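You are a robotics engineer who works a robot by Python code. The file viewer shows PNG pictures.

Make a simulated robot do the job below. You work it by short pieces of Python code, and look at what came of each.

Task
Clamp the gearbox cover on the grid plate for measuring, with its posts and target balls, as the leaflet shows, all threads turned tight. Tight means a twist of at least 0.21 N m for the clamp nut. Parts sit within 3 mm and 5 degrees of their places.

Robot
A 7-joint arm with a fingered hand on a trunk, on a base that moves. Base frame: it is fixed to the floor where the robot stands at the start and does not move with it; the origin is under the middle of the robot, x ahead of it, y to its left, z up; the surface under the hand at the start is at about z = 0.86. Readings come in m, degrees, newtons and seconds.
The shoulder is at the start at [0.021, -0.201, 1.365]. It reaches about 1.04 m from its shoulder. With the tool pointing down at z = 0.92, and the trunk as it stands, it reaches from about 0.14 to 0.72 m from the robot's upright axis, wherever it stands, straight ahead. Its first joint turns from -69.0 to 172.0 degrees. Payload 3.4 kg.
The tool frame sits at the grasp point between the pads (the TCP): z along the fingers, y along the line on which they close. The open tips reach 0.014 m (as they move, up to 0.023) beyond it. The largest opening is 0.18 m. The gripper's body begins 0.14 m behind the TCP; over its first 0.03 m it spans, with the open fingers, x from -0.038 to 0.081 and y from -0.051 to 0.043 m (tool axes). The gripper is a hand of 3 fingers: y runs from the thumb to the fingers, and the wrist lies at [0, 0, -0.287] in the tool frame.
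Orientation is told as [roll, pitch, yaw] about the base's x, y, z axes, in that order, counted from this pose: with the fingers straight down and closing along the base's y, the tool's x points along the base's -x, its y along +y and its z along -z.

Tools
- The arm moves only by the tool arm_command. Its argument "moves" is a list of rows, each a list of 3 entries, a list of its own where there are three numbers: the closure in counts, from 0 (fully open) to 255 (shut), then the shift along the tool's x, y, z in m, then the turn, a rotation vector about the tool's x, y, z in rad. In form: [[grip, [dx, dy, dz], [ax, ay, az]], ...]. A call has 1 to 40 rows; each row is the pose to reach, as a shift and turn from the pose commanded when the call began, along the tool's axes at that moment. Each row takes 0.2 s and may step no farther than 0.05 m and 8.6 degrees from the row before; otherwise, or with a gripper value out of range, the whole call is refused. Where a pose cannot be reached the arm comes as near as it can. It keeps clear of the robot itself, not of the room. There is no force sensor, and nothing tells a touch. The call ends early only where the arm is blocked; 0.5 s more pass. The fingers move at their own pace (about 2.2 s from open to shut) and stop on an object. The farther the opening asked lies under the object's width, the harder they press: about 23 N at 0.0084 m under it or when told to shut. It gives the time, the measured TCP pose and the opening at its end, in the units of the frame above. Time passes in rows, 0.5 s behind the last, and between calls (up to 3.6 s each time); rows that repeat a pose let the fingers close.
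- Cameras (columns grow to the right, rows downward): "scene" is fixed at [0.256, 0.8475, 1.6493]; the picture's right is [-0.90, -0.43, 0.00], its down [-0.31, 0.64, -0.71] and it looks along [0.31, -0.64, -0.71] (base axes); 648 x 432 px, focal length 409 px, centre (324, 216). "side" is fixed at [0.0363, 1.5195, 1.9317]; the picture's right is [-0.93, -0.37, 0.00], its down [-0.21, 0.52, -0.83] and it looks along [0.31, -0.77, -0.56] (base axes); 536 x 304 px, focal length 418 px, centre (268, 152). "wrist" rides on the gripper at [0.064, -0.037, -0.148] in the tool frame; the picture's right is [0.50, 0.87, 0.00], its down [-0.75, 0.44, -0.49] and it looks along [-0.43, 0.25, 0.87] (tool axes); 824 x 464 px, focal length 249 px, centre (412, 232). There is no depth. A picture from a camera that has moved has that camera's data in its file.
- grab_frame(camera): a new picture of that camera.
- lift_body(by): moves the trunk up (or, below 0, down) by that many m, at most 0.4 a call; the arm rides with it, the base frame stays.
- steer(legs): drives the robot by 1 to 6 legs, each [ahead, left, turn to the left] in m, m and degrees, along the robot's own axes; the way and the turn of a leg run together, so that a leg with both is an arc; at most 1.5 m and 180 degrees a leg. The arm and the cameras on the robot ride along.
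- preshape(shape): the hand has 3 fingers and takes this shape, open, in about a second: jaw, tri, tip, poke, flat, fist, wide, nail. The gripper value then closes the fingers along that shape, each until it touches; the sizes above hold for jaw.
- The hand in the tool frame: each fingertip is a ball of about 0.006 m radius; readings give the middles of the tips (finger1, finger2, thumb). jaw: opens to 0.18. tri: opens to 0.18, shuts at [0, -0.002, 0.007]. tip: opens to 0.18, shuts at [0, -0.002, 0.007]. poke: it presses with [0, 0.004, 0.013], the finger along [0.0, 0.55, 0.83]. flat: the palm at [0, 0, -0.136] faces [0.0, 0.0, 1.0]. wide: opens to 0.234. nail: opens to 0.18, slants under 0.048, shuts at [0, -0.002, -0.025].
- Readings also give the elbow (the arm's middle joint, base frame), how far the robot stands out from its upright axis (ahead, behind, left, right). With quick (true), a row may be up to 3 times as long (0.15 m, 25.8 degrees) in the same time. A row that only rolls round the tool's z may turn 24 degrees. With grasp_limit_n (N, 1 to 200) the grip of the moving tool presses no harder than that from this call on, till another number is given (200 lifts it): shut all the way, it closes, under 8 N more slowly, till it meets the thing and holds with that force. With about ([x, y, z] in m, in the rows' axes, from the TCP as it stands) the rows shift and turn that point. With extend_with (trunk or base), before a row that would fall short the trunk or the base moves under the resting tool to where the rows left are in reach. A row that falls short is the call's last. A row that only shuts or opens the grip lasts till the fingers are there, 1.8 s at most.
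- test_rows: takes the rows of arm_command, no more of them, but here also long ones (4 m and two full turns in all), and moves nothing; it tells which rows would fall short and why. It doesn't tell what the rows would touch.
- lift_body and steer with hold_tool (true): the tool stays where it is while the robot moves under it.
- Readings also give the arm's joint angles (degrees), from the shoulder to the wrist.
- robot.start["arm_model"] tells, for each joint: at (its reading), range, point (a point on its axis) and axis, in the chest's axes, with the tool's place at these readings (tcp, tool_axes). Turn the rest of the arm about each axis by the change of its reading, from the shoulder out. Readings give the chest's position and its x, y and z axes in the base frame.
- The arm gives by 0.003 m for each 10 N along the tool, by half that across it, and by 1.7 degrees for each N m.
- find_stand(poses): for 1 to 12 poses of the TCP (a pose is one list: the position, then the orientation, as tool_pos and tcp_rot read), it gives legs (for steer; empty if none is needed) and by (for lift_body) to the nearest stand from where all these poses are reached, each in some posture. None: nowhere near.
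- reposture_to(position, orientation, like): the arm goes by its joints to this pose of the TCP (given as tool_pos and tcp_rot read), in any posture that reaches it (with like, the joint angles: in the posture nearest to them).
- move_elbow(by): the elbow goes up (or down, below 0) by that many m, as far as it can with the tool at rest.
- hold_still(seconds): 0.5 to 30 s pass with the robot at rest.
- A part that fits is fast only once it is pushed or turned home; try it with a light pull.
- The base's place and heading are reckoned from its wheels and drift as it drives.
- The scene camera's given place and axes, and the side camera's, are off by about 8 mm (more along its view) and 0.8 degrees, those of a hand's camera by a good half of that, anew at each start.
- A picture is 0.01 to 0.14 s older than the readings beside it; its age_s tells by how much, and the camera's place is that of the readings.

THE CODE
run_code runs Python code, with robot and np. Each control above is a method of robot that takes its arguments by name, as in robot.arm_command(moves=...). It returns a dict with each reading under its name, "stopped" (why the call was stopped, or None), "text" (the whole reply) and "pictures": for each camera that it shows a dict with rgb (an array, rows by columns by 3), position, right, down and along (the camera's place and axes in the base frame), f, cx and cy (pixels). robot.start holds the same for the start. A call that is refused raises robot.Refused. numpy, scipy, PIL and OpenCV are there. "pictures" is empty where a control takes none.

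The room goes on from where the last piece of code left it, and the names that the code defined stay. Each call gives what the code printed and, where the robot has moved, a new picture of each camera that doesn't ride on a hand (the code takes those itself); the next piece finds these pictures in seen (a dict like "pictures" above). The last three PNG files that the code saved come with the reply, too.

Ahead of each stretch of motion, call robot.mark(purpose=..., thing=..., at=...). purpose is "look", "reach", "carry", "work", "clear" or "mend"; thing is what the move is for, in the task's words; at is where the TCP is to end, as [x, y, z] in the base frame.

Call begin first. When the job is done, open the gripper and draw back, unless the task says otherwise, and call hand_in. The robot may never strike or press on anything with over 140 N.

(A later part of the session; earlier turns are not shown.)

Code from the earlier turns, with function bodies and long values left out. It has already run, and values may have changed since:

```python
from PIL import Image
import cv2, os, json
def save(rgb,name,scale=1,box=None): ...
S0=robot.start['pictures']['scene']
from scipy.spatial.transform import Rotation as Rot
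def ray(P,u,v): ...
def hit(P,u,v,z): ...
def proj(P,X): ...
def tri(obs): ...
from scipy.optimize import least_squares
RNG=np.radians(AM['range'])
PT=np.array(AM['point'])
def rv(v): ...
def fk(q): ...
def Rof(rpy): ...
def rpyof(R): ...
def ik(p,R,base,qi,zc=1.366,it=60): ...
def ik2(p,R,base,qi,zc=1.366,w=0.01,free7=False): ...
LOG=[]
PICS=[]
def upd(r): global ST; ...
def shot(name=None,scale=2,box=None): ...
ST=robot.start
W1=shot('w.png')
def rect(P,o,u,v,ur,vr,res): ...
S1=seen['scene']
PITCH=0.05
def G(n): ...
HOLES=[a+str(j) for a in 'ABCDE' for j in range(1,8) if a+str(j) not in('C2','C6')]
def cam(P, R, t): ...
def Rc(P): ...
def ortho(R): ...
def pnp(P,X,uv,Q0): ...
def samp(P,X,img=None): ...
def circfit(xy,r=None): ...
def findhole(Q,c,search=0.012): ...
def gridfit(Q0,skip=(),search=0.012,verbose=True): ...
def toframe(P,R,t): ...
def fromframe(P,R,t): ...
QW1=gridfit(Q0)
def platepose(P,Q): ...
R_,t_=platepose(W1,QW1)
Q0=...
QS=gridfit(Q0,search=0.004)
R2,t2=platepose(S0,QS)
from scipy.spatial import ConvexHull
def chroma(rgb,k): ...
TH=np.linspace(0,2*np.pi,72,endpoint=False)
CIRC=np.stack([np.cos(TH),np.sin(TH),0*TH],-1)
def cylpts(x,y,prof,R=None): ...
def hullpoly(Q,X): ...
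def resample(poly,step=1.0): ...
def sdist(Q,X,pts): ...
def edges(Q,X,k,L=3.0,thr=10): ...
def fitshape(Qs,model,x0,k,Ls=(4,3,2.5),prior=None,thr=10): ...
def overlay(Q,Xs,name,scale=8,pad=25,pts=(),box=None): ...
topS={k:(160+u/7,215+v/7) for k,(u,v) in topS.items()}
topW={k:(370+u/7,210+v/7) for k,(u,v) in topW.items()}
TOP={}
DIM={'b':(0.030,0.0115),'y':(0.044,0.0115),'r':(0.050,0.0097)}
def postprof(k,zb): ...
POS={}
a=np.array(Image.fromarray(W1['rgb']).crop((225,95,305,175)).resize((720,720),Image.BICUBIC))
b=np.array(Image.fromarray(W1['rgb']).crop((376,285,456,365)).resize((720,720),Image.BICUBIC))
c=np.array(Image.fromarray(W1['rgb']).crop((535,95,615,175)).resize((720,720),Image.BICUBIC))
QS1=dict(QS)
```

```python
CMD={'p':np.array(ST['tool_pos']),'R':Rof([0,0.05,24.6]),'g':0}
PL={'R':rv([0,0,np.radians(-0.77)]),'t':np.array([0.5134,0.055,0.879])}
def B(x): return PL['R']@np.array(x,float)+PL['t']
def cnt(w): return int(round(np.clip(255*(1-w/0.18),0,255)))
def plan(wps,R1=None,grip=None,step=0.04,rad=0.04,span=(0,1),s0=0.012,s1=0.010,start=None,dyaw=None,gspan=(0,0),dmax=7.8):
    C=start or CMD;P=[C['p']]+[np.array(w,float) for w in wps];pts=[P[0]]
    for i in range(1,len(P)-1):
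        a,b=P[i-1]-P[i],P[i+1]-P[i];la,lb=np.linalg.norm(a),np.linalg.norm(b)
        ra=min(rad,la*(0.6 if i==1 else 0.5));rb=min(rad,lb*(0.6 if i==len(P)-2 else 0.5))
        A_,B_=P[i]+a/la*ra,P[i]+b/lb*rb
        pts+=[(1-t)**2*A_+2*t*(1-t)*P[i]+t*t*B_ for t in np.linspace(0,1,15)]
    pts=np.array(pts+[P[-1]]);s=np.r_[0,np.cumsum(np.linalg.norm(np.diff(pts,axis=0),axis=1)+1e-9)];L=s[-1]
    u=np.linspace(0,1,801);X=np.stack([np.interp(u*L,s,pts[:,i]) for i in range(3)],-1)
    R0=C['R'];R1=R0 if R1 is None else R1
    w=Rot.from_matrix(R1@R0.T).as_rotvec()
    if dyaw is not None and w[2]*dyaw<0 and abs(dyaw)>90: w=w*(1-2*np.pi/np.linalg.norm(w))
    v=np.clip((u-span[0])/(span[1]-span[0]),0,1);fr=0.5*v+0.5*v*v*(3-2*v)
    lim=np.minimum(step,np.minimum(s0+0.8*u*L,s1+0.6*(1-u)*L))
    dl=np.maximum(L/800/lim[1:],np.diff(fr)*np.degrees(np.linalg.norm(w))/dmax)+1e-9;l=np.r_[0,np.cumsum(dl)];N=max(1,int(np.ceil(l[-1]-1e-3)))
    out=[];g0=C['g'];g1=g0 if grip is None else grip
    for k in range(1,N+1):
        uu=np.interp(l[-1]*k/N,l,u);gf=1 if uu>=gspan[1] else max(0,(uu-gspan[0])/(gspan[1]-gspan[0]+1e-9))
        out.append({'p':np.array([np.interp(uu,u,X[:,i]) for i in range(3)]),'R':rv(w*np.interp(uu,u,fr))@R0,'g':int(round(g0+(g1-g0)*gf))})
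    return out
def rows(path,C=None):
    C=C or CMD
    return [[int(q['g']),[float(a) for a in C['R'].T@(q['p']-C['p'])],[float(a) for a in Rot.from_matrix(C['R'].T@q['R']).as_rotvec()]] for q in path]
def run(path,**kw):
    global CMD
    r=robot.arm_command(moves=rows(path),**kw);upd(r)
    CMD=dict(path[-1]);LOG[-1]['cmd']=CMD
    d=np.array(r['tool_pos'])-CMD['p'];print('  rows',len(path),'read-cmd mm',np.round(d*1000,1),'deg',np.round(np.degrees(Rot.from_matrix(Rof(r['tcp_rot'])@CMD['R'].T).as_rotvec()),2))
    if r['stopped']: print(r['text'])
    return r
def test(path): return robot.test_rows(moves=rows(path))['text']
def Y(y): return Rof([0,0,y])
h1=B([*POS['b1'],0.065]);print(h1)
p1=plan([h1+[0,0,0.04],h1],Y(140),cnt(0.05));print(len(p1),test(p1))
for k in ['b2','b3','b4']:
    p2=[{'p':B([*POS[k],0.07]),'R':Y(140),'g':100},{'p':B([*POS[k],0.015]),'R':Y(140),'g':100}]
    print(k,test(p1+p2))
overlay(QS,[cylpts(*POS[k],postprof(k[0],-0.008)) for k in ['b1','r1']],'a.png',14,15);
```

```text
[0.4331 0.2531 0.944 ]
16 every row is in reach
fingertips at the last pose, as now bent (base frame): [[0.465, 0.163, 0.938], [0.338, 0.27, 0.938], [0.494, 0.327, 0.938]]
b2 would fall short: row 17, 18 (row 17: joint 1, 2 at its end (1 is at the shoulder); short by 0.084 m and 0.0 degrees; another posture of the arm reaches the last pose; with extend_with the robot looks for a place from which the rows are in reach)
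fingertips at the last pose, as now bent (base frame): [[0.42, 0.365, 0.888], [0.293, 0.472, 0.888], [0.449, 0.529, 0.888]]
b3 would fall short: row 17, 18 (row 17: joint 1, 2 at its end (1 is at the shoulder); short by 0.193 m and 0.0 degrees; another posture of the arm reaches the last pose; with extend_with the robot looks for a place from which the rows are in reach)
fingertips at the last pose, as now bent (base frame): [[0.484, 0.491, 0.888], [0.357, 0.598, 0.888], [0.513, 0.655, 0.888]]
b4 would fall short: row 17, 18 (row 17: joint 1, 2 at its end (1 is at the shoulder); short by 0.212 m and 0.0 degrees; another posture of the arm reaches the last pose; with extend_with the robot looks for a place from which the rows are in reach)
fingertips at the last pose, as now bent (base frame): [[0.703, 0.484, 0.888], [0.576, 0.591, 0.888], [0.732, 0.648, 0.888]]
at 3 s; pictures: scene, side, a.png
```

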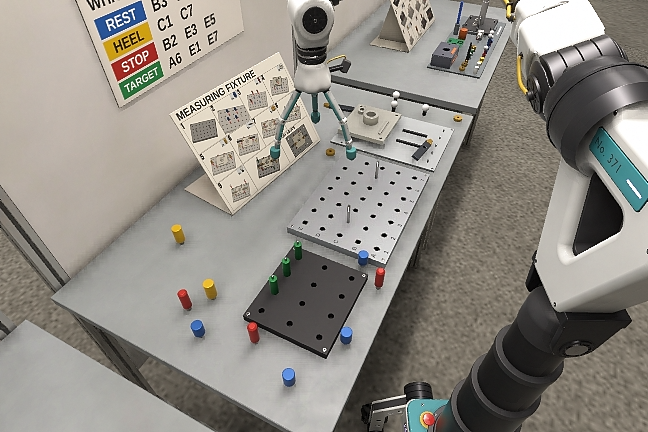

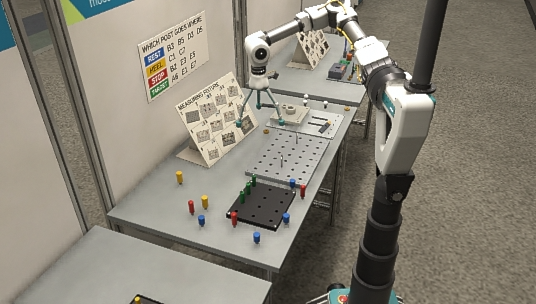

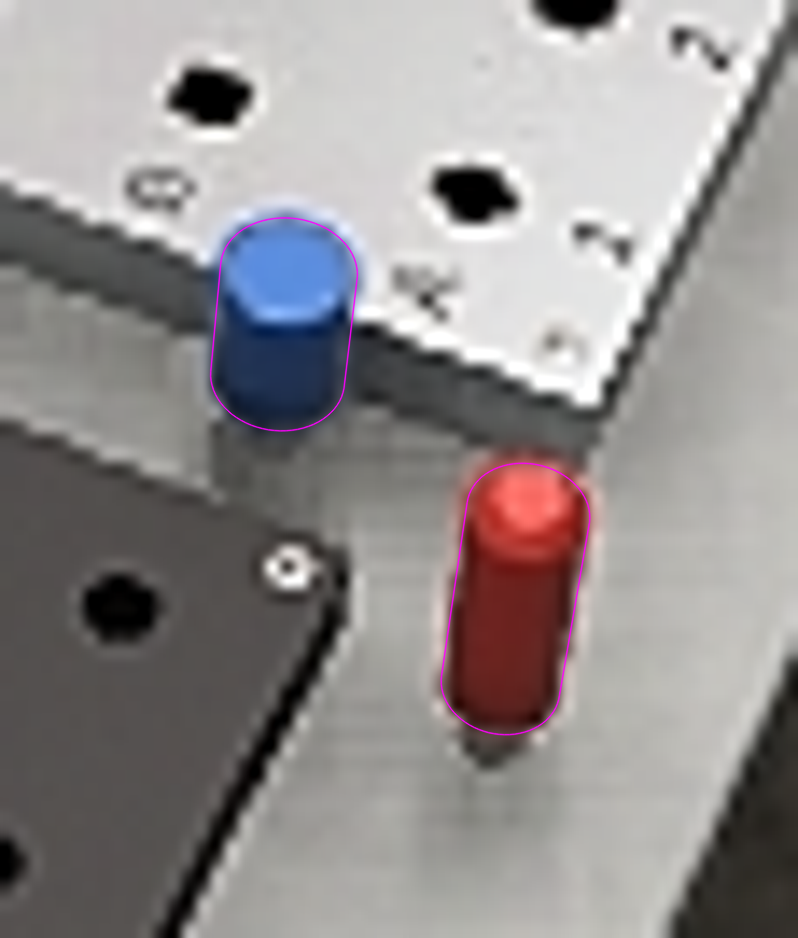

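```python
robot.mark(purpose='reach',thing='rest post',at=[float(a) for a in B([*POS['b1'],0.016])])
r=upd(robot.move_elbow(by=-0.15));print(r['elbow'])
W2=shot()
for k in ['b2','b3','b4','r1','r2','r3','y1']:
    p2=[{'p':B([*POS[k],0.09]),'R':Y(140),'g':100},{'p':B([*POS[k],0.015]),'R':Y(140),'g':100},{'p':B([*POS[k],0.09]),'R':Y(140),'g':100},{'p':B(G('D5')+[0,0,0.1]),'R':Y(140),'g':100},{'p':B(G('B3')+[0,0,0.02]),'R':Y(140),'g':100}]
    print(k,test(p1+p2).split('\n')[0])
```

```text
t 4.8 pos [0.6309, 0.126, 1.0853] rot [0.0, 0.1, 24.6] w 0.1799 q [-58.2, 97.0, 57.0, 101.7, -87.0, 87.9, 107.6] stopped None
[0.386, -0.1284, 1.388]
b2 would fall short: row 17, 18, 19, 20 (row 17: joint 1, 2 at its end (1 is at the shoulder); short by 0.073 m and 0.0 degrees; another posture of the arm reaches the last pose; with extend_with the robot looks for a place from which the rows are in reach)
b3 would fall short: row 17, 18, 19, 20 (row 17: joint 1, 2 at its end (1 is at the shoulder); short by 0.185 m and 0.0 degrees; another posture of the arm reaches the last pose; with extend_with the robot looks for a place from which the rows are in reach)
b4 would fall short: row 17, 18, 19, 20 (row 17: joint 1, 2 at its end (1 is at the shoulder); short by 0.202 m and 0.0 degrees; another posture of the arm reaches the last pose; with extend_with the robot looks for a place from which the rows are in reach)
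r1 would fall short: row 18 (row 18: joint 1, 2 at its end (1 is at the shoulder); short by 0.009 m and 0.0 degrees; another posture of the arm reaches the last pose; with extend_with the robot looks for a place from which the rows are in reach)
r2 would fall short: row 17, 18, 19, 20 (row 17: joint 1, 2 at its end (1 is at the shoulder); short by 0.135 m and 0.0 degrees; another posture of the arm reaches the last pose; with extend_with the robot looks for a place from which the rows are in reach)
r3 would fall short: row 17, 18, 19, 20 (row 17: joint 1, 2 at its end (1 is at the shoulder); short by 0.189 m and 0.0 degrees; another posture of the arm reaches the last pose; with extend_with the robot looks for a place from which the rows are in reach)
y1 would fall short: row 17, 18, 19, 20 (row 17: joint 1, 2 at its end (1 is at the shoulder); short by 0.125 m and 0.0 degrees; another posture of the arm reaches the last pose; with extend_with the robot looks for a place from which the rows are in reach)
at 5 s; pictures: scene, side
```

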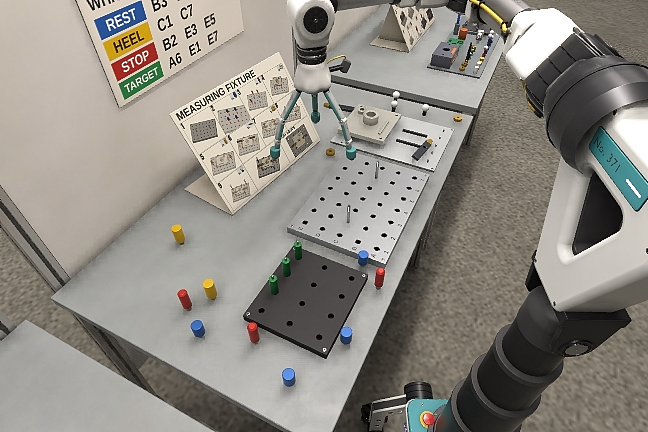

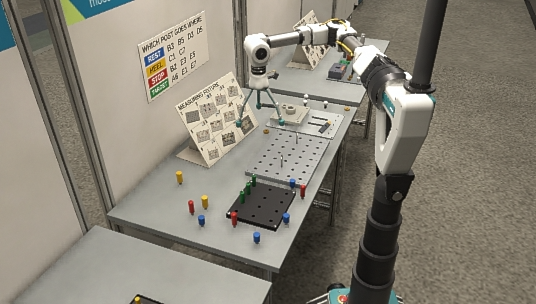

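```python
def chest(r=None):
    r=r or ST;return np.array(r['chest axes']).T,np.array(r['chest position'])
def fkw(q):
    Rb,tb=chest();x,R,pts,ax=fk(q);return Rb@x+tb,Rb@R,pts@Rb.T+tb
def ikw(p,R,qi,ez=None,w=0.01):
    mid=RNG.mean(1);half=(RNG[:,1]-RNG[:,0])/2
    def f(q):
        x,Rx,pts=fkw(q)
        return np.r_[p-x,0.3*Rot.from_matrix(R@Rx.T).as_rotvec(),w*((q-mid)/half)**3,0.1*(pts[3][2]-ez) if ez else 0]
    s=least_squares(f,np.clip(qi,RNG[:,0]+1e-3,RNG[:,1]-1e-3),bounds=(RNG[:,0],RNG[:,1]));return s.x,np.linalg.norm(s.fun[:6])
qc=np.radians(ST['joint angles']);print(fkw(qc)[0],ST['tool_pos'])
tp=B([*POS['b1'],0.125])+[0.01,-0.02,0]
for ez in [1.33,1.28]:
    q1,e=ikw(tp,Y(140),np.radians([50,70,-80,135,-115,80,30]),ez);print(np.round(np.degrees(q1)),e,fkw(q1)[2][3])
    for t in np.linspace(0,1,9):
        x,R,pts=fkw(qc+(q1-qc)*t);print('  ',np.round(x,3),np.round(rpyof(R)),np.round(pts[3],2))
```

```text
[0.6268 0.131  1.0902] [0.6309, 0.126, 1.0853]
[  66.   80.  -77.  133. -101.   84.   28.] 0.0004659023013321082 [ 0.4014 -0.1191  1.3323]
   [0.627 0.131 1.09 ] [-0.  0. 25.] [ 0.39 -0.13  1.39]
   [0.607 0.118 1.079] [-2.  1. 36.] [ 0.37 -0.14  1.39]
   [0.584 0.116 1.064] [-1.  2. 48.] [ 0.36 -0.15  1.38]
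   [0.56  0.125 1.047] [-0.  2. 61.] [ 0.35 -0.15  1.37]
   [0.536 0.144 1.031] [ 1.  1. 75.] [ 0.35 -0.15  1.35]
   [0.512 0.168 1.019] [ 1. -0. 90.] [ 0.36 -0.15  1.34]
   [0.488 0.195 1.01 ] [  1.  -1. 106.] [ 0.37 -0.14  1.33]
   [0.465 0.218 1.005] [  0.  -1. 123.] [ 0.39 -0.13  1.33]
   [0.443 0.233 1.004] [  0.  -0. 140.] [ 0.4  -0.12  1.33]
[  37.   78.  -46.  133. -103.   91.   26.] 0.0004915427989164745 [ 0.3914 -0.1202  1.2944]
   [0.627 0.131 1.09 ] [-0.  0. 25.] [ 0.39 -0.13  1.39]
   [0.605 0.117 1.079] [-2.  1. 36.] [ 0.37 -0.14  1.39]
   [0.582 0.113 1.064] [-1.  2. 48.] [ 0.36 -0.15  1.38]
   [0.558 0.119 1.049] [-0.  3. 61.] [ 0.35 -0.15  1.36]
   [0.534 0.134 1.034] [ 1.  3. 75.] [ 0.35 -0.15  1.35]
   [0.51  0.156 1.021] [ 2.  2. 90.] [ 0.35 -0.15  1.33]
   [0.487 0.182 1.011] [  2.   0. 106.] [ 0.36 -0.14  1.31]
   [0.465 0.209 1.006] [  1.  -0. 123.] [ 0.37 -0.13  1.3 ]
   [0.443 0.233 1.004] [  0.  -0. 140.] [ 0.39 -0.12  1.29]
at 5 s; pictures: none, as the robot has not moved
```

```python
tp=B([*POS['b1'],0.125])+[0.005,-0.015,0]
r=upd(robot.reposture_to(position=[float(a) for a in tp],orientation=[0,0,140],like=[60,79,-71,133,-101,85,28]));print(r['elbow'],r['chest position'])
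CMD={'p':tp,'R':Y(140),'g':0};print(np.array(r['tool_pos'])-tp)
W3=shot('a.png')
for k in ['b2','b3','b4','r1','r2','r3','y1']:
    p2=[{'p':B([*POS[k],0.09]),'R':Y(140),'g':100},{'p':B([*POS[k],0.015]),'R':Y(140),'g':100},{'p':B([*POS[k],0.09]),'R':Y(140),'g':100},{'p':B(G('D5')+[0,0,0.1]),'R':Y(140),'g':100},{'p':B(G('B3')+[0,0,0.02]),'R':Y(140),'g':100}]
    print(k,test(p2).split('\n')[0])
```

```text
t 10.4 pos [0.4386, 0.2389, 1.0036] rot [0.0, -0.4, 139.8] w 0.1799 q [-48.4, 111.7, 28.9, 134.1, -94.7, 64.7, 33.9] stopped None
[0.4348, -0.0796, 1.4478] [0.0668, 0.3528, 1.3649]
[ 0.0005  0.0008 -0.0004]
b2 would fall short: row 1, 2, 3, 4 (row 1: joint 1, 2 at its end (1 is at the shoulder); short by 0.058 m and 0.0 degrees; another posture of the arm reaches the last pose; with extend_with the robot looks for a place from which the rows are in reach)
b3 would fall short: row 1, 2, 3, 4 (row 1: joint 1, 2 at its end (1 is at the shoulder); short by 0.161 m and 0.0 degrees; another posture of the arm reaches the last pose; with extend_with the robot looks for a place from which the rows are in reach)
b4 would fall short: row 1, 2, 3, 4 (row 1: joint 1, 2 at its end (1 is at the shoulder); short by 0.176 m and 0.0 degrees; another posture of the arm reaches the last pose; with extend_with the robot looks for a place from which the rows are in reach)
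r1 would fall short: row 2 (row 2: joint 1, 2 at its end (1 is at the shoulder); short by 0.01 m and 0.0 degrees; another posture of the arm reaches the last pose; with extend_with the robot looks for a place from which the rows are in reach)
r2 would fall short: row 1, 2, 3, 4 (row 1: joint 1, 2 at its end (1 is at the shoulder); short by 0.115 m and 0.0 degrees; another posture of the arm reaches the last pose; with extend_with the robot looks for a place from which the rows are in reach)
r3 would fall short: row 1, 2, 3, 4 (row 1: joint 1, 2 at its end (1 is at the shoulder); short by 0.164 m and 0.0 degrees; another posture of the arm reaches the last pose; with extend_with the robot looks for a place from which the rows are in reach)
y1 would fall short: row 1, 2, 3, 4 (row 1: joint 1, 2 at its end (1 is at the shoulder); short by 0.108 m and 0.0 degrees; another posture of the arm reaches the last pose; with extend_with the robot looks for a place from which the rows are in reach)
at 10 s; pictures: scene, side, a.png
```

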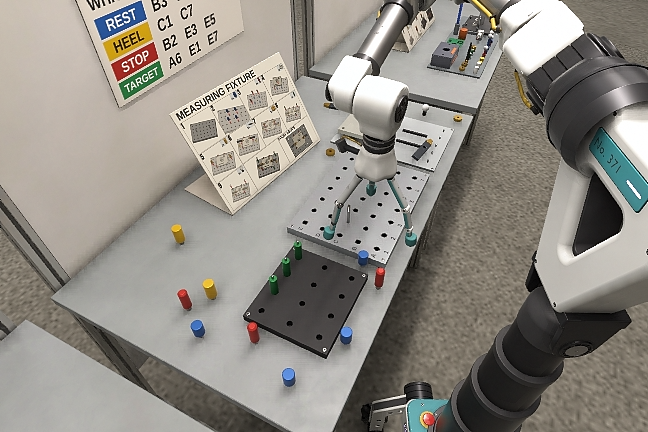

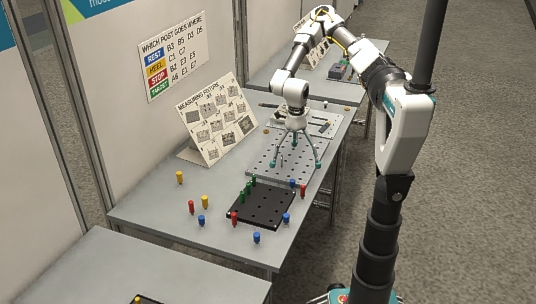

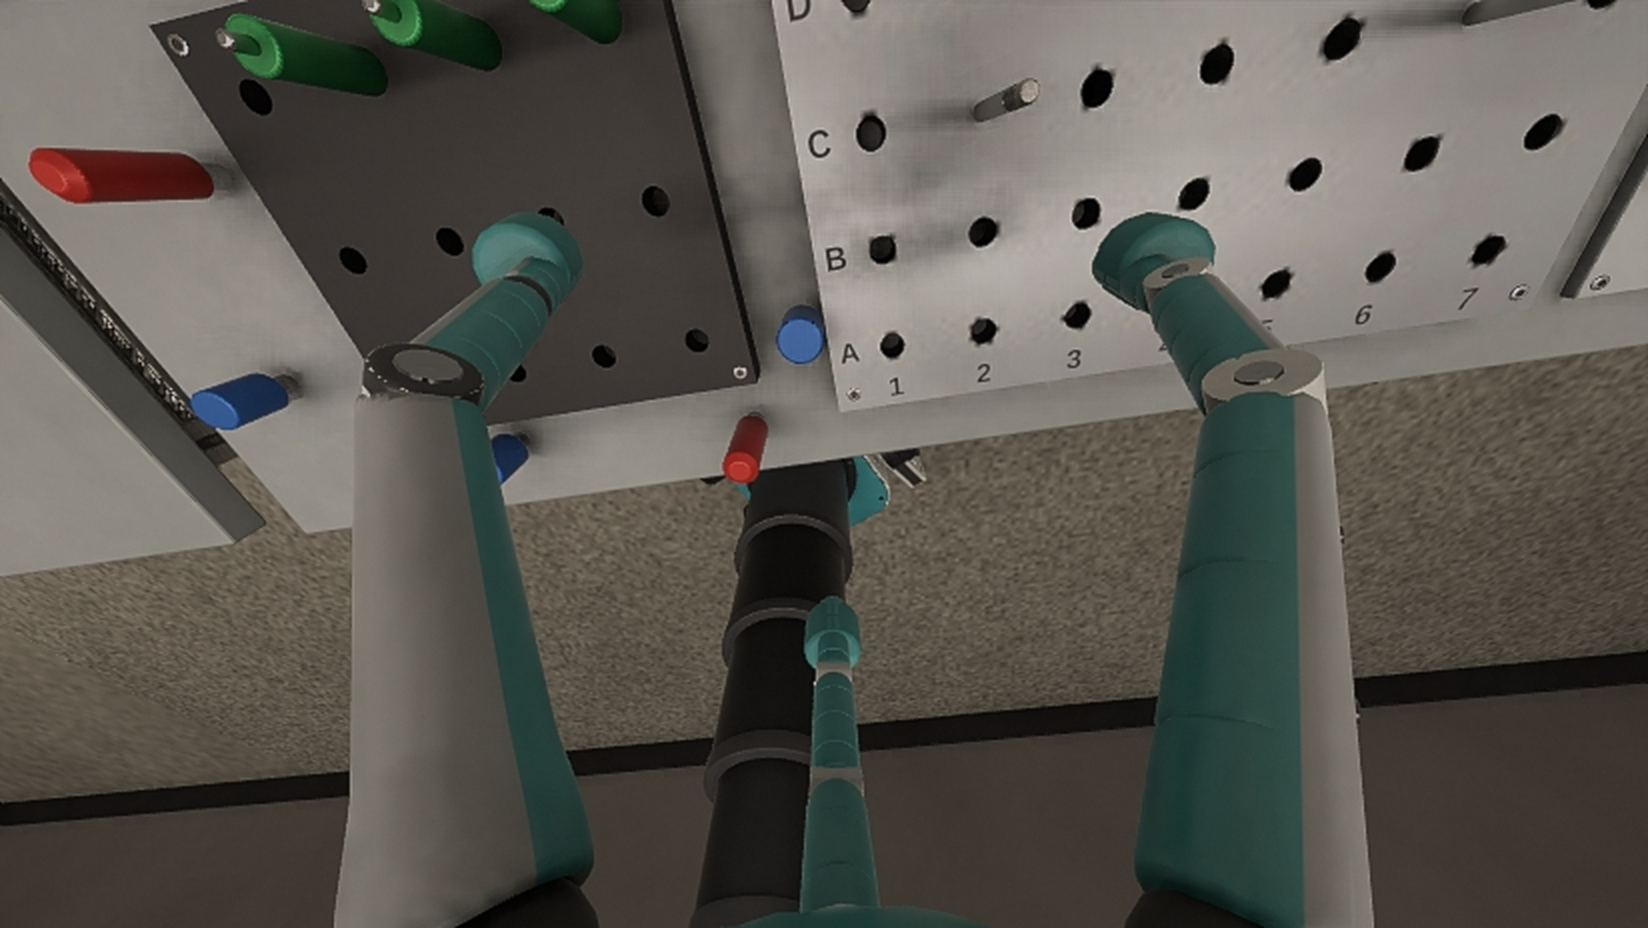

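```python
TC0=np.array([0.0640,-0.0370,-0.148]);al=np.array([-0.4256,0.2457,0.8709]);al/=np.linalg.norm(al);ri=np.array([0.5,0.8660254,0]);RC0=ortho(np.array([ri,np.cross(al,ri),al]).T)
HE={'R':RC0.copy(),'t':TC0.copy()}
def toolpose(P):
    Ra=ortho(Rc(P))@RC0.T;pa=np.array(P['position'])-Ra@TC0;Rb=Rof(P['tr']);pb=P['tp']
    return rv(Rot.from_matrix(Rb@Ra.T).as_rotvec()/2)@Ra,(pa+pb)/2
def Qpred(P):
    R,p=toolpose(P);return toframe(cam(P,R@HE['R'],p+R@HE['t']),PL['R'],PL['t'])
for P in PICS:
    Ra=ortho(Rc(P))@RC0.T;pa=np.array(P['position'])-Ra@TC0
    print(P['id'],np.round((pa-P['tp'])*1000,1),np.round(np.degrees(Rot.from_matrix(Rof(P['tr'])@Ra.T).as_rotvec()),2))
QW2=gridfit(Qpred(W2));QW3=gridfit(Qpred(W3),search=0.018);print(QW3['N'])
for P,Q in[(W1,QW1),(W2,QW2),(W3,QW3)]:
    a,b=platepose(P,Q);print(Rot.from_matrix(a).as_euler('xyz',degrees=True),b)
CAL=[(W1,QW1,0),(W2,QW2,0),(W3,QW3,0)]
def calib(z0=None,verbose=True):
    ns=max(c[2] for c in CAL)+1
    def un(x): return rv(x[:3])@RC0,TC0+x[3:6],[(rv([x[7],x[8],x[9+3*i]]),np.array([x[10+3*i],x[11+3*i],x[6]])) for i in range(ns)]
    def f(x,split=False):
        Rh,th,pl=un(x);r=[]
        for P,Q,s in CAL:
            R,p=toolpose(P);Rp,tp_=pl[s]
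            Rt=Rp@Rc(Q)@Rh.T;pt=Rp@Q['position']+tp_-Rt@th
            r.append(np.r_[(pt-p)/0.0006,np.degrees(Rot.from_matrix(Rt@R.T).as_rotvec())/0.12])
        if split: return np.array(r)*[.6,.6,.6,.12,.12,.12]
        return np.r_[np.concatenate(r),x[:3]/0.01,x[3:6]/0.005,(x[6]-(z0 or 0.88))/(0.0003 if z0 else 0.004),x[7:9]/0.002]
    s=least_squares(f,np.r_[np.zeros(6),0.88,0,0,[0,0.51,0.05]*ns],x_scale=0.001,loss='soft_l1',f_scale=2)
    Rh,th,pl=un(s.x);HE['R'],HE['t']=Rh,th;PL['R'],PL['t']=pl[-1]
    if verbose: print('HE deg',np.degrees(s.x[:3]),'mm',s.x[3:6]*1000,'plate',np.degrees([s.x[7],s.x[8],s.x[-3]]),PL['t']);print(np.round(f(s.x,True),2)[-6:])
calib()
def toolinplate(Q):
    R=Rc(Q)@HE['R'].T;return R,np.array(Q['position'])-R@HE['t']
def testat(S,h,pts,yaw=140):
    Rb,tb=chest();S_now=Rb@PT[1]+tb;hn=np.degrees(np.arctan2(Rb[1,0],Rb[0,0]));Q=rv([0,0,np.radians(hn-h)])
    path=[{'p':Q@(np.array(p)-[S[0],S[1],0])+[S_now[0],S_now[1],0],'R':Q@Y(yaw),'g':100} for p in pts]
    t=test(path).split('\n')[0];return 'ok' if t.startswith('every') else t[17:110]
up=np.array([0,0,1.])
for S,h in [((0.17,0.22),60),((0.17,0.26),55),((0.15,0.22),70)]:
    print(S,h)
    for k,hn in [('b2','B5'),('b3','D3'),('b4','D5'),('r1','B2'),('r2','E3'),('r3','E5'),('y1','C1'),('y2','C7')]:
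        print(' ',k,testat(S,h,[B([*POS[k],0.09]),B([*POS[k],0.015]),B([*POS[k],0.10]),B(G(hn)+0.1*up),B(G(hn)+0.02*up)],150))
    print('  cover',testat(S,h,[[0.5,0.0,1.0],[0.62,-0.29,0.98],[0.62,-0.29,0.89]],150))
```

```text
0 [-0.2 -1.9 -2.1] [-0.14  0.   -0.06]
1 [ 1.6 -0.6 -0. ] [-0.    0.    0.01]
2 [ 1.  -0.4  0.1] [-0.01  0.04 -0.06]
3 [-1.2  0.1  0.6] [ 0.06 -0.    0.04]
holes 17 rms 0.075 rad 0.00679
holes 16 rms 0.114 rad 0.00678
['A1', 'A2', 'A3', 'A5', 'A6', 'A7', 'B1', 'B3', 'B4', 'B5', 'B6', 'B7', 'C1', 'C3', 'C4', 'C5']
[ 0.457   0.6401 -0.7711] [0.5134 0.055  0.8774]
[ 0.3661  0.5634 -0.6602] [0.5134 0.0541 0.8769]
[-0.4129  0.0281 -0.7422] [0.523  0.0517 0.8793]
HE deg [ 0.4333 -0.3718  0.1102] mm [-4.1627  1.1483 -1.9516] plate [ 0.1458  0.0691 -0.8383] [0.5193 0.0561 0.8787]
[[-0.08 -0.22 -0.03 -0.08 -0.05  0.04]
 [ 0.12  0.23  0.56  0.01  0.01 -0.04]
 [-0.04 -0.01 -0.48 -0.04  0.03 -0.  ]]
(0.17, 0.22) 60
  b2 ok
  b3 ok
  b4  row 2 (row 2: joint 1, 2 at its end (1 is at the shoulder); short by 0.025 m and 0.0 degrees
  r1 ok
  r2 ok
  r3  row 2 (row 2: joint 1, 2 at its end (1 is at the shoulder); short by 0.047 m and 0.0 degrees
  y1 ok
  y2  row 1, 2, 3 (row 1: joint 1 at its end (1 is at the shoulder); short by 0.04 m and 2.0 degre
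  cover ok
(0.17, 0.26) 55
  b2 ok
  b3 ok
  b4  row 2 (row 2: joint 1, 2 at its end (1 is at the shoulder); short by 0.011 m and 0.0 degrees
  r1 ok
  r2 ok
  r3  row 2 (row 2: joint 1, 2 at its end (1 is at the shoulder); short by 0.029 m and 0.0 degrees
  y1 ok
  y2  row 1, 2, 3 (row 1: joint 1 at its end (1 is at the shoulder); short by 0.031 m and 1.0 degr
  cover ok
(0.15, 0.22) 70
  b2 ok
  b3 ok
  b4  row 2 (row 2: joint 1 at its end (1 is at the shoulder); short by 0.019 m and 0.0 degrees; a
  r1 ok
  r2 ok
  r3  row 2 (row 2: joint 1 at its end (1 is at the shoulder); short by 0.046 m and 0.0 degrees; a
  y1 ok
  y2  row 1, 2, 3 (row 1: joint 5 at its end (1 is at the shoulder); short by 0.013 m and 1.0 degr
  cover ok
at 10 s; pictures: scene, side
```

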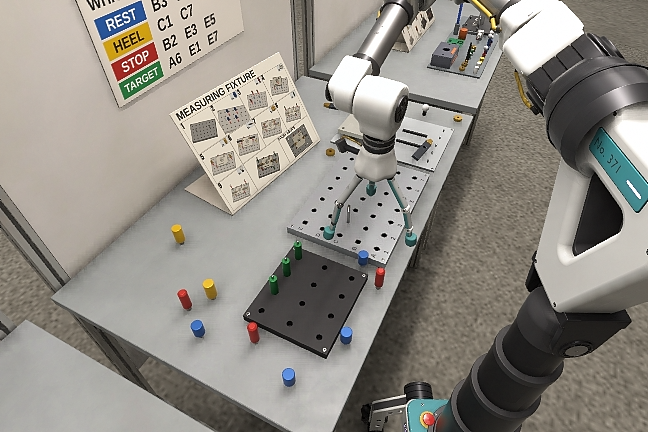

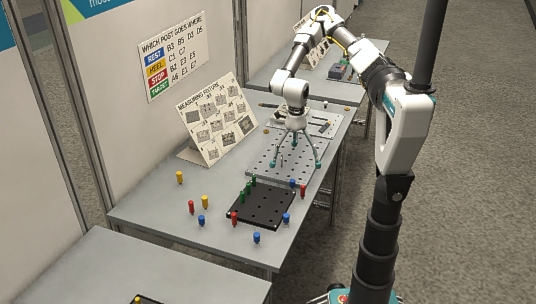

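```python
for S,h,dz in [((0.19,0.26),65,0),((0.17,0.26),65,0.08),((0.19,0.24),70,0.08),((0.17,0.28),70,0.05),((0.2,0.2),70,0.1),((0.16,0.24),65,0.14)]:
    print(S,h,dz);o=[]
    for k,hn in [('b4','D5'),('r1','B2'),('r3','E5'),('y2','C7')]:
        o.append(k+':'+testat(S,h,[p+dz*up for p in[B([*POS[k],0.10]),B([*POS[k],0.015]),B([*POS[k],0.11]),B(G(hn)+0.11*up),B(G(hn)+0.02*up)]],150)[:75])
    o.append('cover:'+testat(S,h,[np.array(p)+dz*up for p in[[0.5,0.0,1.0],[0.62,-0.29,0.98],[0.62,-0.29,0.89]]],150)[:75]);print('   ',o)
```

```text
(0.19, 0.26) 65 0
    ['b4:ok', 'r1: row 1, 3 (row 1: joint 1, 4 at its end (1 is at the shoulder); short by 0.', 'r3:ok', 'y2:ok', 'cover:ok']
(0.17, 0.26) 65 0.08
    ['b4:ok', 'r1: row 1, 2, 3 (row 1: joint 1, 4 at its end (1 is at the shoulder); short by', 'r3:ok', 'y2: row 2 (row 2: joint 1 at its end (1 is at the shoulder); short by 0.027 m ', 'cover:ok']
(0.19, 0.24) 70 0.08
    ['b4:ok', 'r1: row 1, 2, 3, 4 (row 1: joint 1, 4 at its end (1 is at the shoulder); short', 'r3:ok', 'y2:ok', 'cover: row 1 (row 1: joint 1, 4 at its end (1 is at the shoulder); short by 0.355']
(0.17, 0.28) 70 0.05
    ['b4:ok', 'r1: row 1, 2, 3 (row 1: joint 1, 4 at its end (1 is at the shoulder); short by', 'r3:ok', 'y2:ok', 'cover:ok']
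(0.2, 0.2) 70 0.1
    ['b4:ok', 'r1: row 1, 2, 3, 4 (row 1: joint 1, 4 at its end (1 is at the shoulder); short', 'r3:ok', 'y2: row 4 (row 4: joint 1, 6 at its end (1 is at the shoulder); short by 0.036', 'cover: row 1, 2 (row 1: joint 1, 4 at its end (1 is at the shoulder); short by 0.']
(0.16, 0.24) 65 0.14
    ['b4: row 5 (row 5: joint 2, 6 at its end (1 is at the shoulder); short by 0.045', 'r1:ok', 'r3:ok', 'y2: row 2, 4, 5 (row 2: joint 1 at its end (1 is at the shoulder); short by 0.', 'cover: row 1, 2 (row 1: joint 1, 6 at its end (1 is at the shoulder); short by 0.']
at 10 s; pictures: scene, side
```

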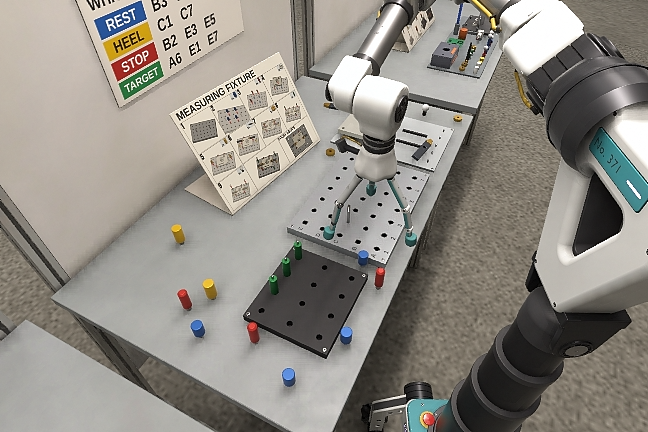

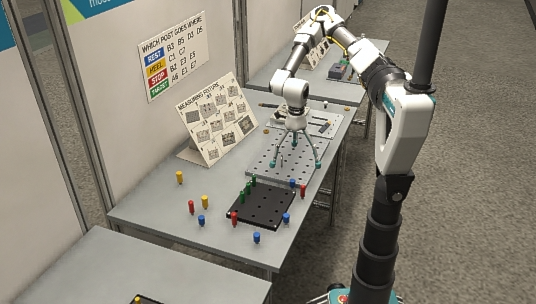

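```python
for k in ['b1','b3','r1','r2']:
    m=lambda x:cylpts(x[0],x[1],[(x[3],x[4]),(x[2]-(0.003 if k[0]=='r' else 0.001),x[4]),(x[2],x[4]-(0.003 if k[0]=='r' else 0.001))])
    x,e,n=fitshape([QS,QW3],m,[*POS[k],-0.008+DIM[k[0]][0],-0.008,DIM[k[0]][1]],k[0]);print(k,x,round(e,2),n);POS[k]=x[:2]
h=B([*POS['b1'],0.062])
p=plan([h],Y(140),cnt(0.048),step=0.009,s1=0.006);print(test(p+[{'p':B([*POS['b1'],0.016]),'R':Y(140),'g':100},{'p':B([*POS['b1'],0.07]),'R':Y(140),'g':100},{'p':B(G('B3')+0.07*up),'R':Y(140),'g':100},{'p':B(G('B3')+0.02*up),'R':Y(140),'g':100}]))
r=run(p);print(r['fingertips'])
W=shot('a.png')
```

```text
b1 [-0.0832  0.1973  0.0228 -0.0086  0.0118] 0.28 [45, 85]
b3 [-0.0689  0.5257  0.0235 -0.0068  0.0117] 0.11 [52, 121]
r1 [-0.1409  0.2408  0.0438 -0.0075  0.0097] 0.13 [51, 85]
r2 [ 0.0383  0.4822  0.0442 -0.0069  0.0097] 0.11 [54, 212]
every row is in reach
fingertips at the last pose, as now bent (base frame): [[0.503, 0.017, 0.892], [0.376, 0.123, 0.892], [0.532, 0.18, 0.892]]
t 12.5 pos [0.4393, 0.254, 0.9408] rot [0.0, -0.4, 139.8] w 0.0478 q [-57.9, 124.8, 25.1, 129.8, -100.7, 50.1, 43.0] stopped None
  rows 8 read-cmd mm [ 0.2 -0.4 -0.5] deg [ 0.26  0.31 -0.2 ]
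[[0.0273, 0.0154, 0.0072], [-0.0273, 0.0156, 0.0071], [0.0013, -0.0299, 0.0063]]
at 13 s; pictures: scene, side, a.png
```

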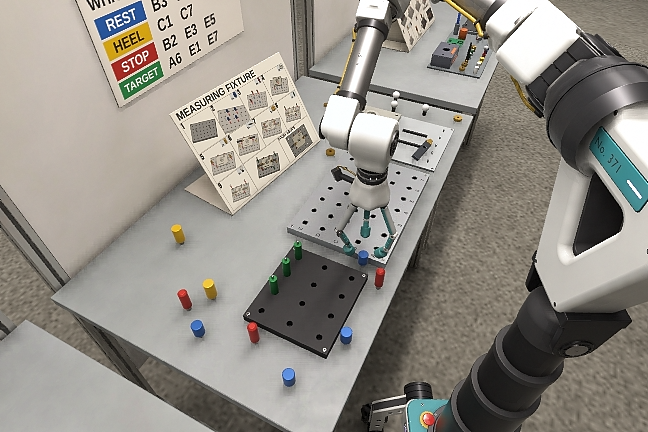

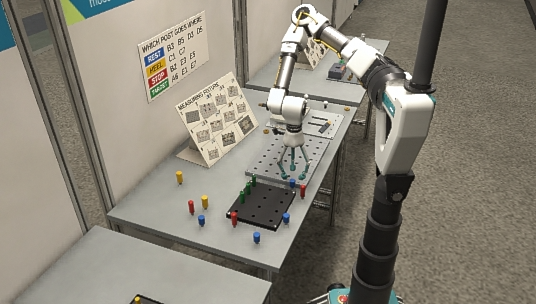

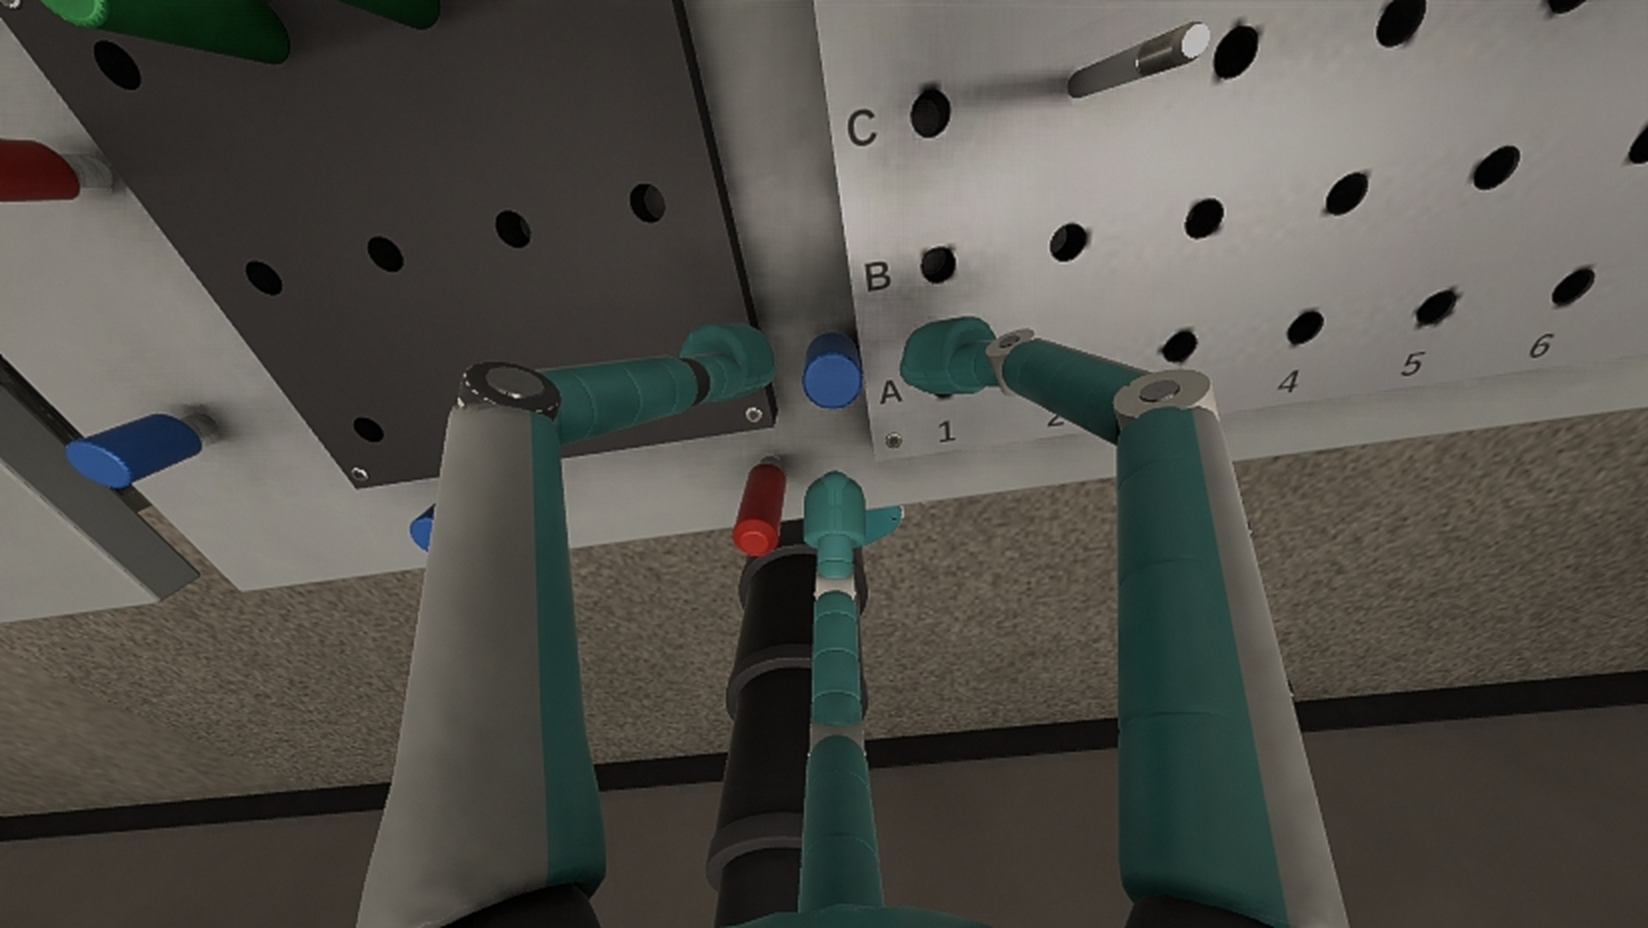

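```python
STAND=0
def reg(W,skip=(),add=True,search=0.008):
    Q=gridfit(Qpred(W),skip=skip,search=search)
    if Q is None: return None
    R,p=toolinplate(Q);c=PL['R'].T@(CMD['p']-PL['t'])
    print('tool in plate mm',np.round(p*1000,2),'cmd',np.round(c*1000,2),'rpy',np.round(rpyof(R),2))
    if add and len(Q['N'])>=7: CAL.append((W,Q,STAND))
    return Q
Q=reg(W);calib();print(toolinplate(Q)[1])
x,e,n=fitshape([Q],lambda x:cylpts(x[0],x[1],postprof('b',-0.0075)),POS['b1'],'b');print(x,e,n)
Rt,pt=toolinplate(Q)
tips=pt+np.array(W['tips'])@Rt.T
ball=lambda c,r:np.vstack([CIRC*r*np.cos(a)+c+[0,0,r*np.sin(a)] for a in np.linspace(-1.5,1.5,15)])
im1=overlay(Q,[cylpts(*x,postprof('b',-0.0075))]+[ball(t,0.006) for t in tips],'a.png',8,25)
Qs=dict(QS);Qs['rgb']=seen['scene']['rgb']
overlay(Qs,[ball(t,0.006) for t in tips],'b.png',14,25);
```

```text
holes 9 rms 0.088 rad 0.00679
tool in plate mm [-83.2  198.29  61.77] cmd [-83.16 197.29  62.  ] rpy [  0.11  -0.19 140.62]
HE deg [ 0.4364 -0.364   0.1205] mm [-4.2154  0.7689 -2.0211] plate [ 0.1339  0.0637 -0.8527] [0.5195 0.0557 0.8787]
[[-0.08 -0.22 -0.14 -0.08 -0.06  0.03]
 [ 0.11  0.22  0.45  0.01 -0.01 -0.04]
 [-0.03 -0.65 -0.63 -0.05  0.03 -0.01]
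 [-0.01  0.65  0.31 -0.02 -0.    0.01]]
[-0.0834  0.198   0.0617]
[-0.083   0.1979] 0.5921287791135228 [106]
at 13 s; pictures: a.png, b.png
```

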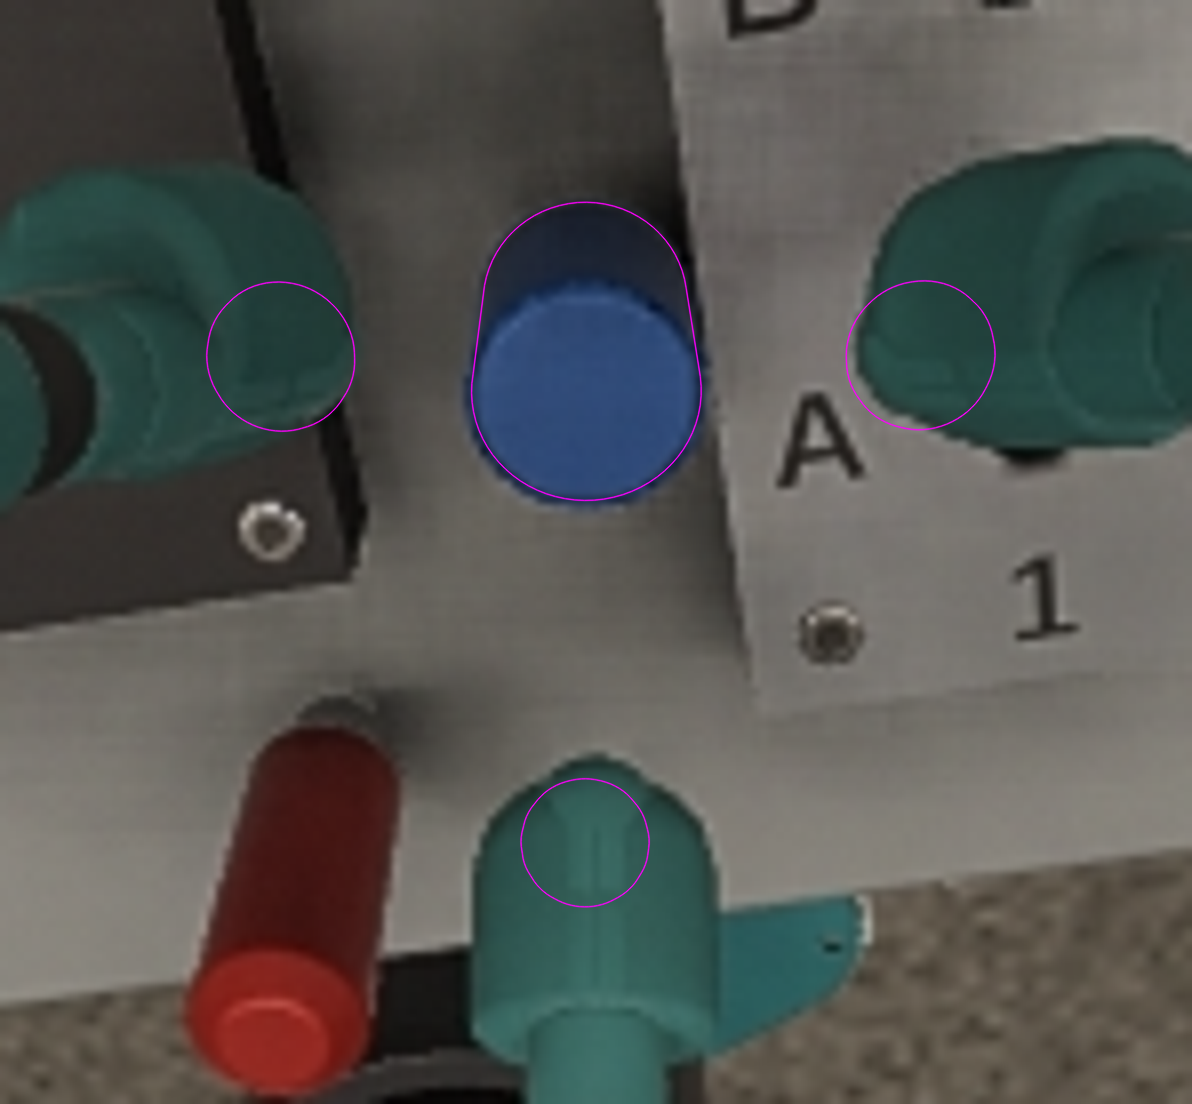

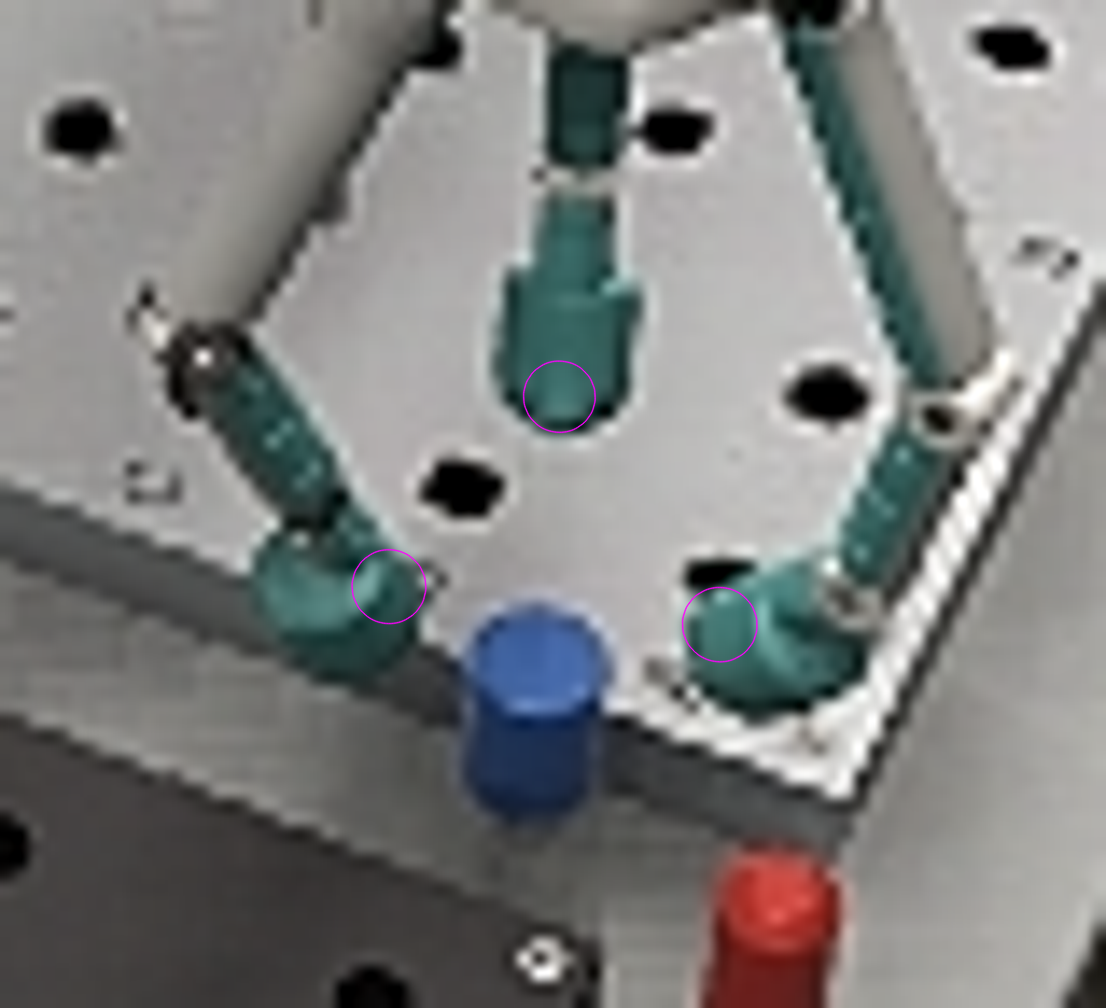

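```python
ZT=-0.018;ZB=-0.006
DIM={'b':(0.030,0.012),'y':(0.044,0.012),'r':(0.050,0.010)}
def P2(x): return PL['R'].T@(np.array(x)-PL['t'])
def hold(g,n=1,C=None):
    C=C or CMD;return [{'p':C['p'].copy(),'R':C['R'],'g':g} for _ in range(n)]
Rt,pt=toolinplate(Q)
dR=PL['R']@(Y(rpyof(Rt)[2])@Rt.T)@PL['R'].T
tgt=CMD['p']+PL['R']@(np.array([-0.0831,0.1977,0.020])-pt)
p=plan([tgt],dR@CMD['R'],cnt(0.044),step=0.015,s1=0.005)
p+=hold(cnt(0.044),1,p[-1])+hold(245,1,p[-1])
r=run(p);print(r['fingertips'])
W=shot('a.png');Q=reg(W)
```

```text
t 15.1 pos [0.4386, 0.2533, 0.8997] rot [0.0, 0.3, 140.2] w 0.0218 q [-64.0, 130.5, 23.7, 127.0, -106.5, 44.1, 49.2] stopped None
  rows 6 read-cmd mm [-0.8 -1.   0.1] deg [-0.15 -0.    0.2 ]
[[0.0132, 0.0094, 0.0055], [-0.0137, 0.0092, 0.0074], [0.0001, -0.0138, 0.0063]]
holes 6 rms 0.07 rad 0.00684
tool in plate mm [-82.75 198.03  21.01] cmd [-83.1  197.36  20.38] rpy [ -0.06   0.15 141.14]
at 15 s; pictures: scene, side, a.png
```

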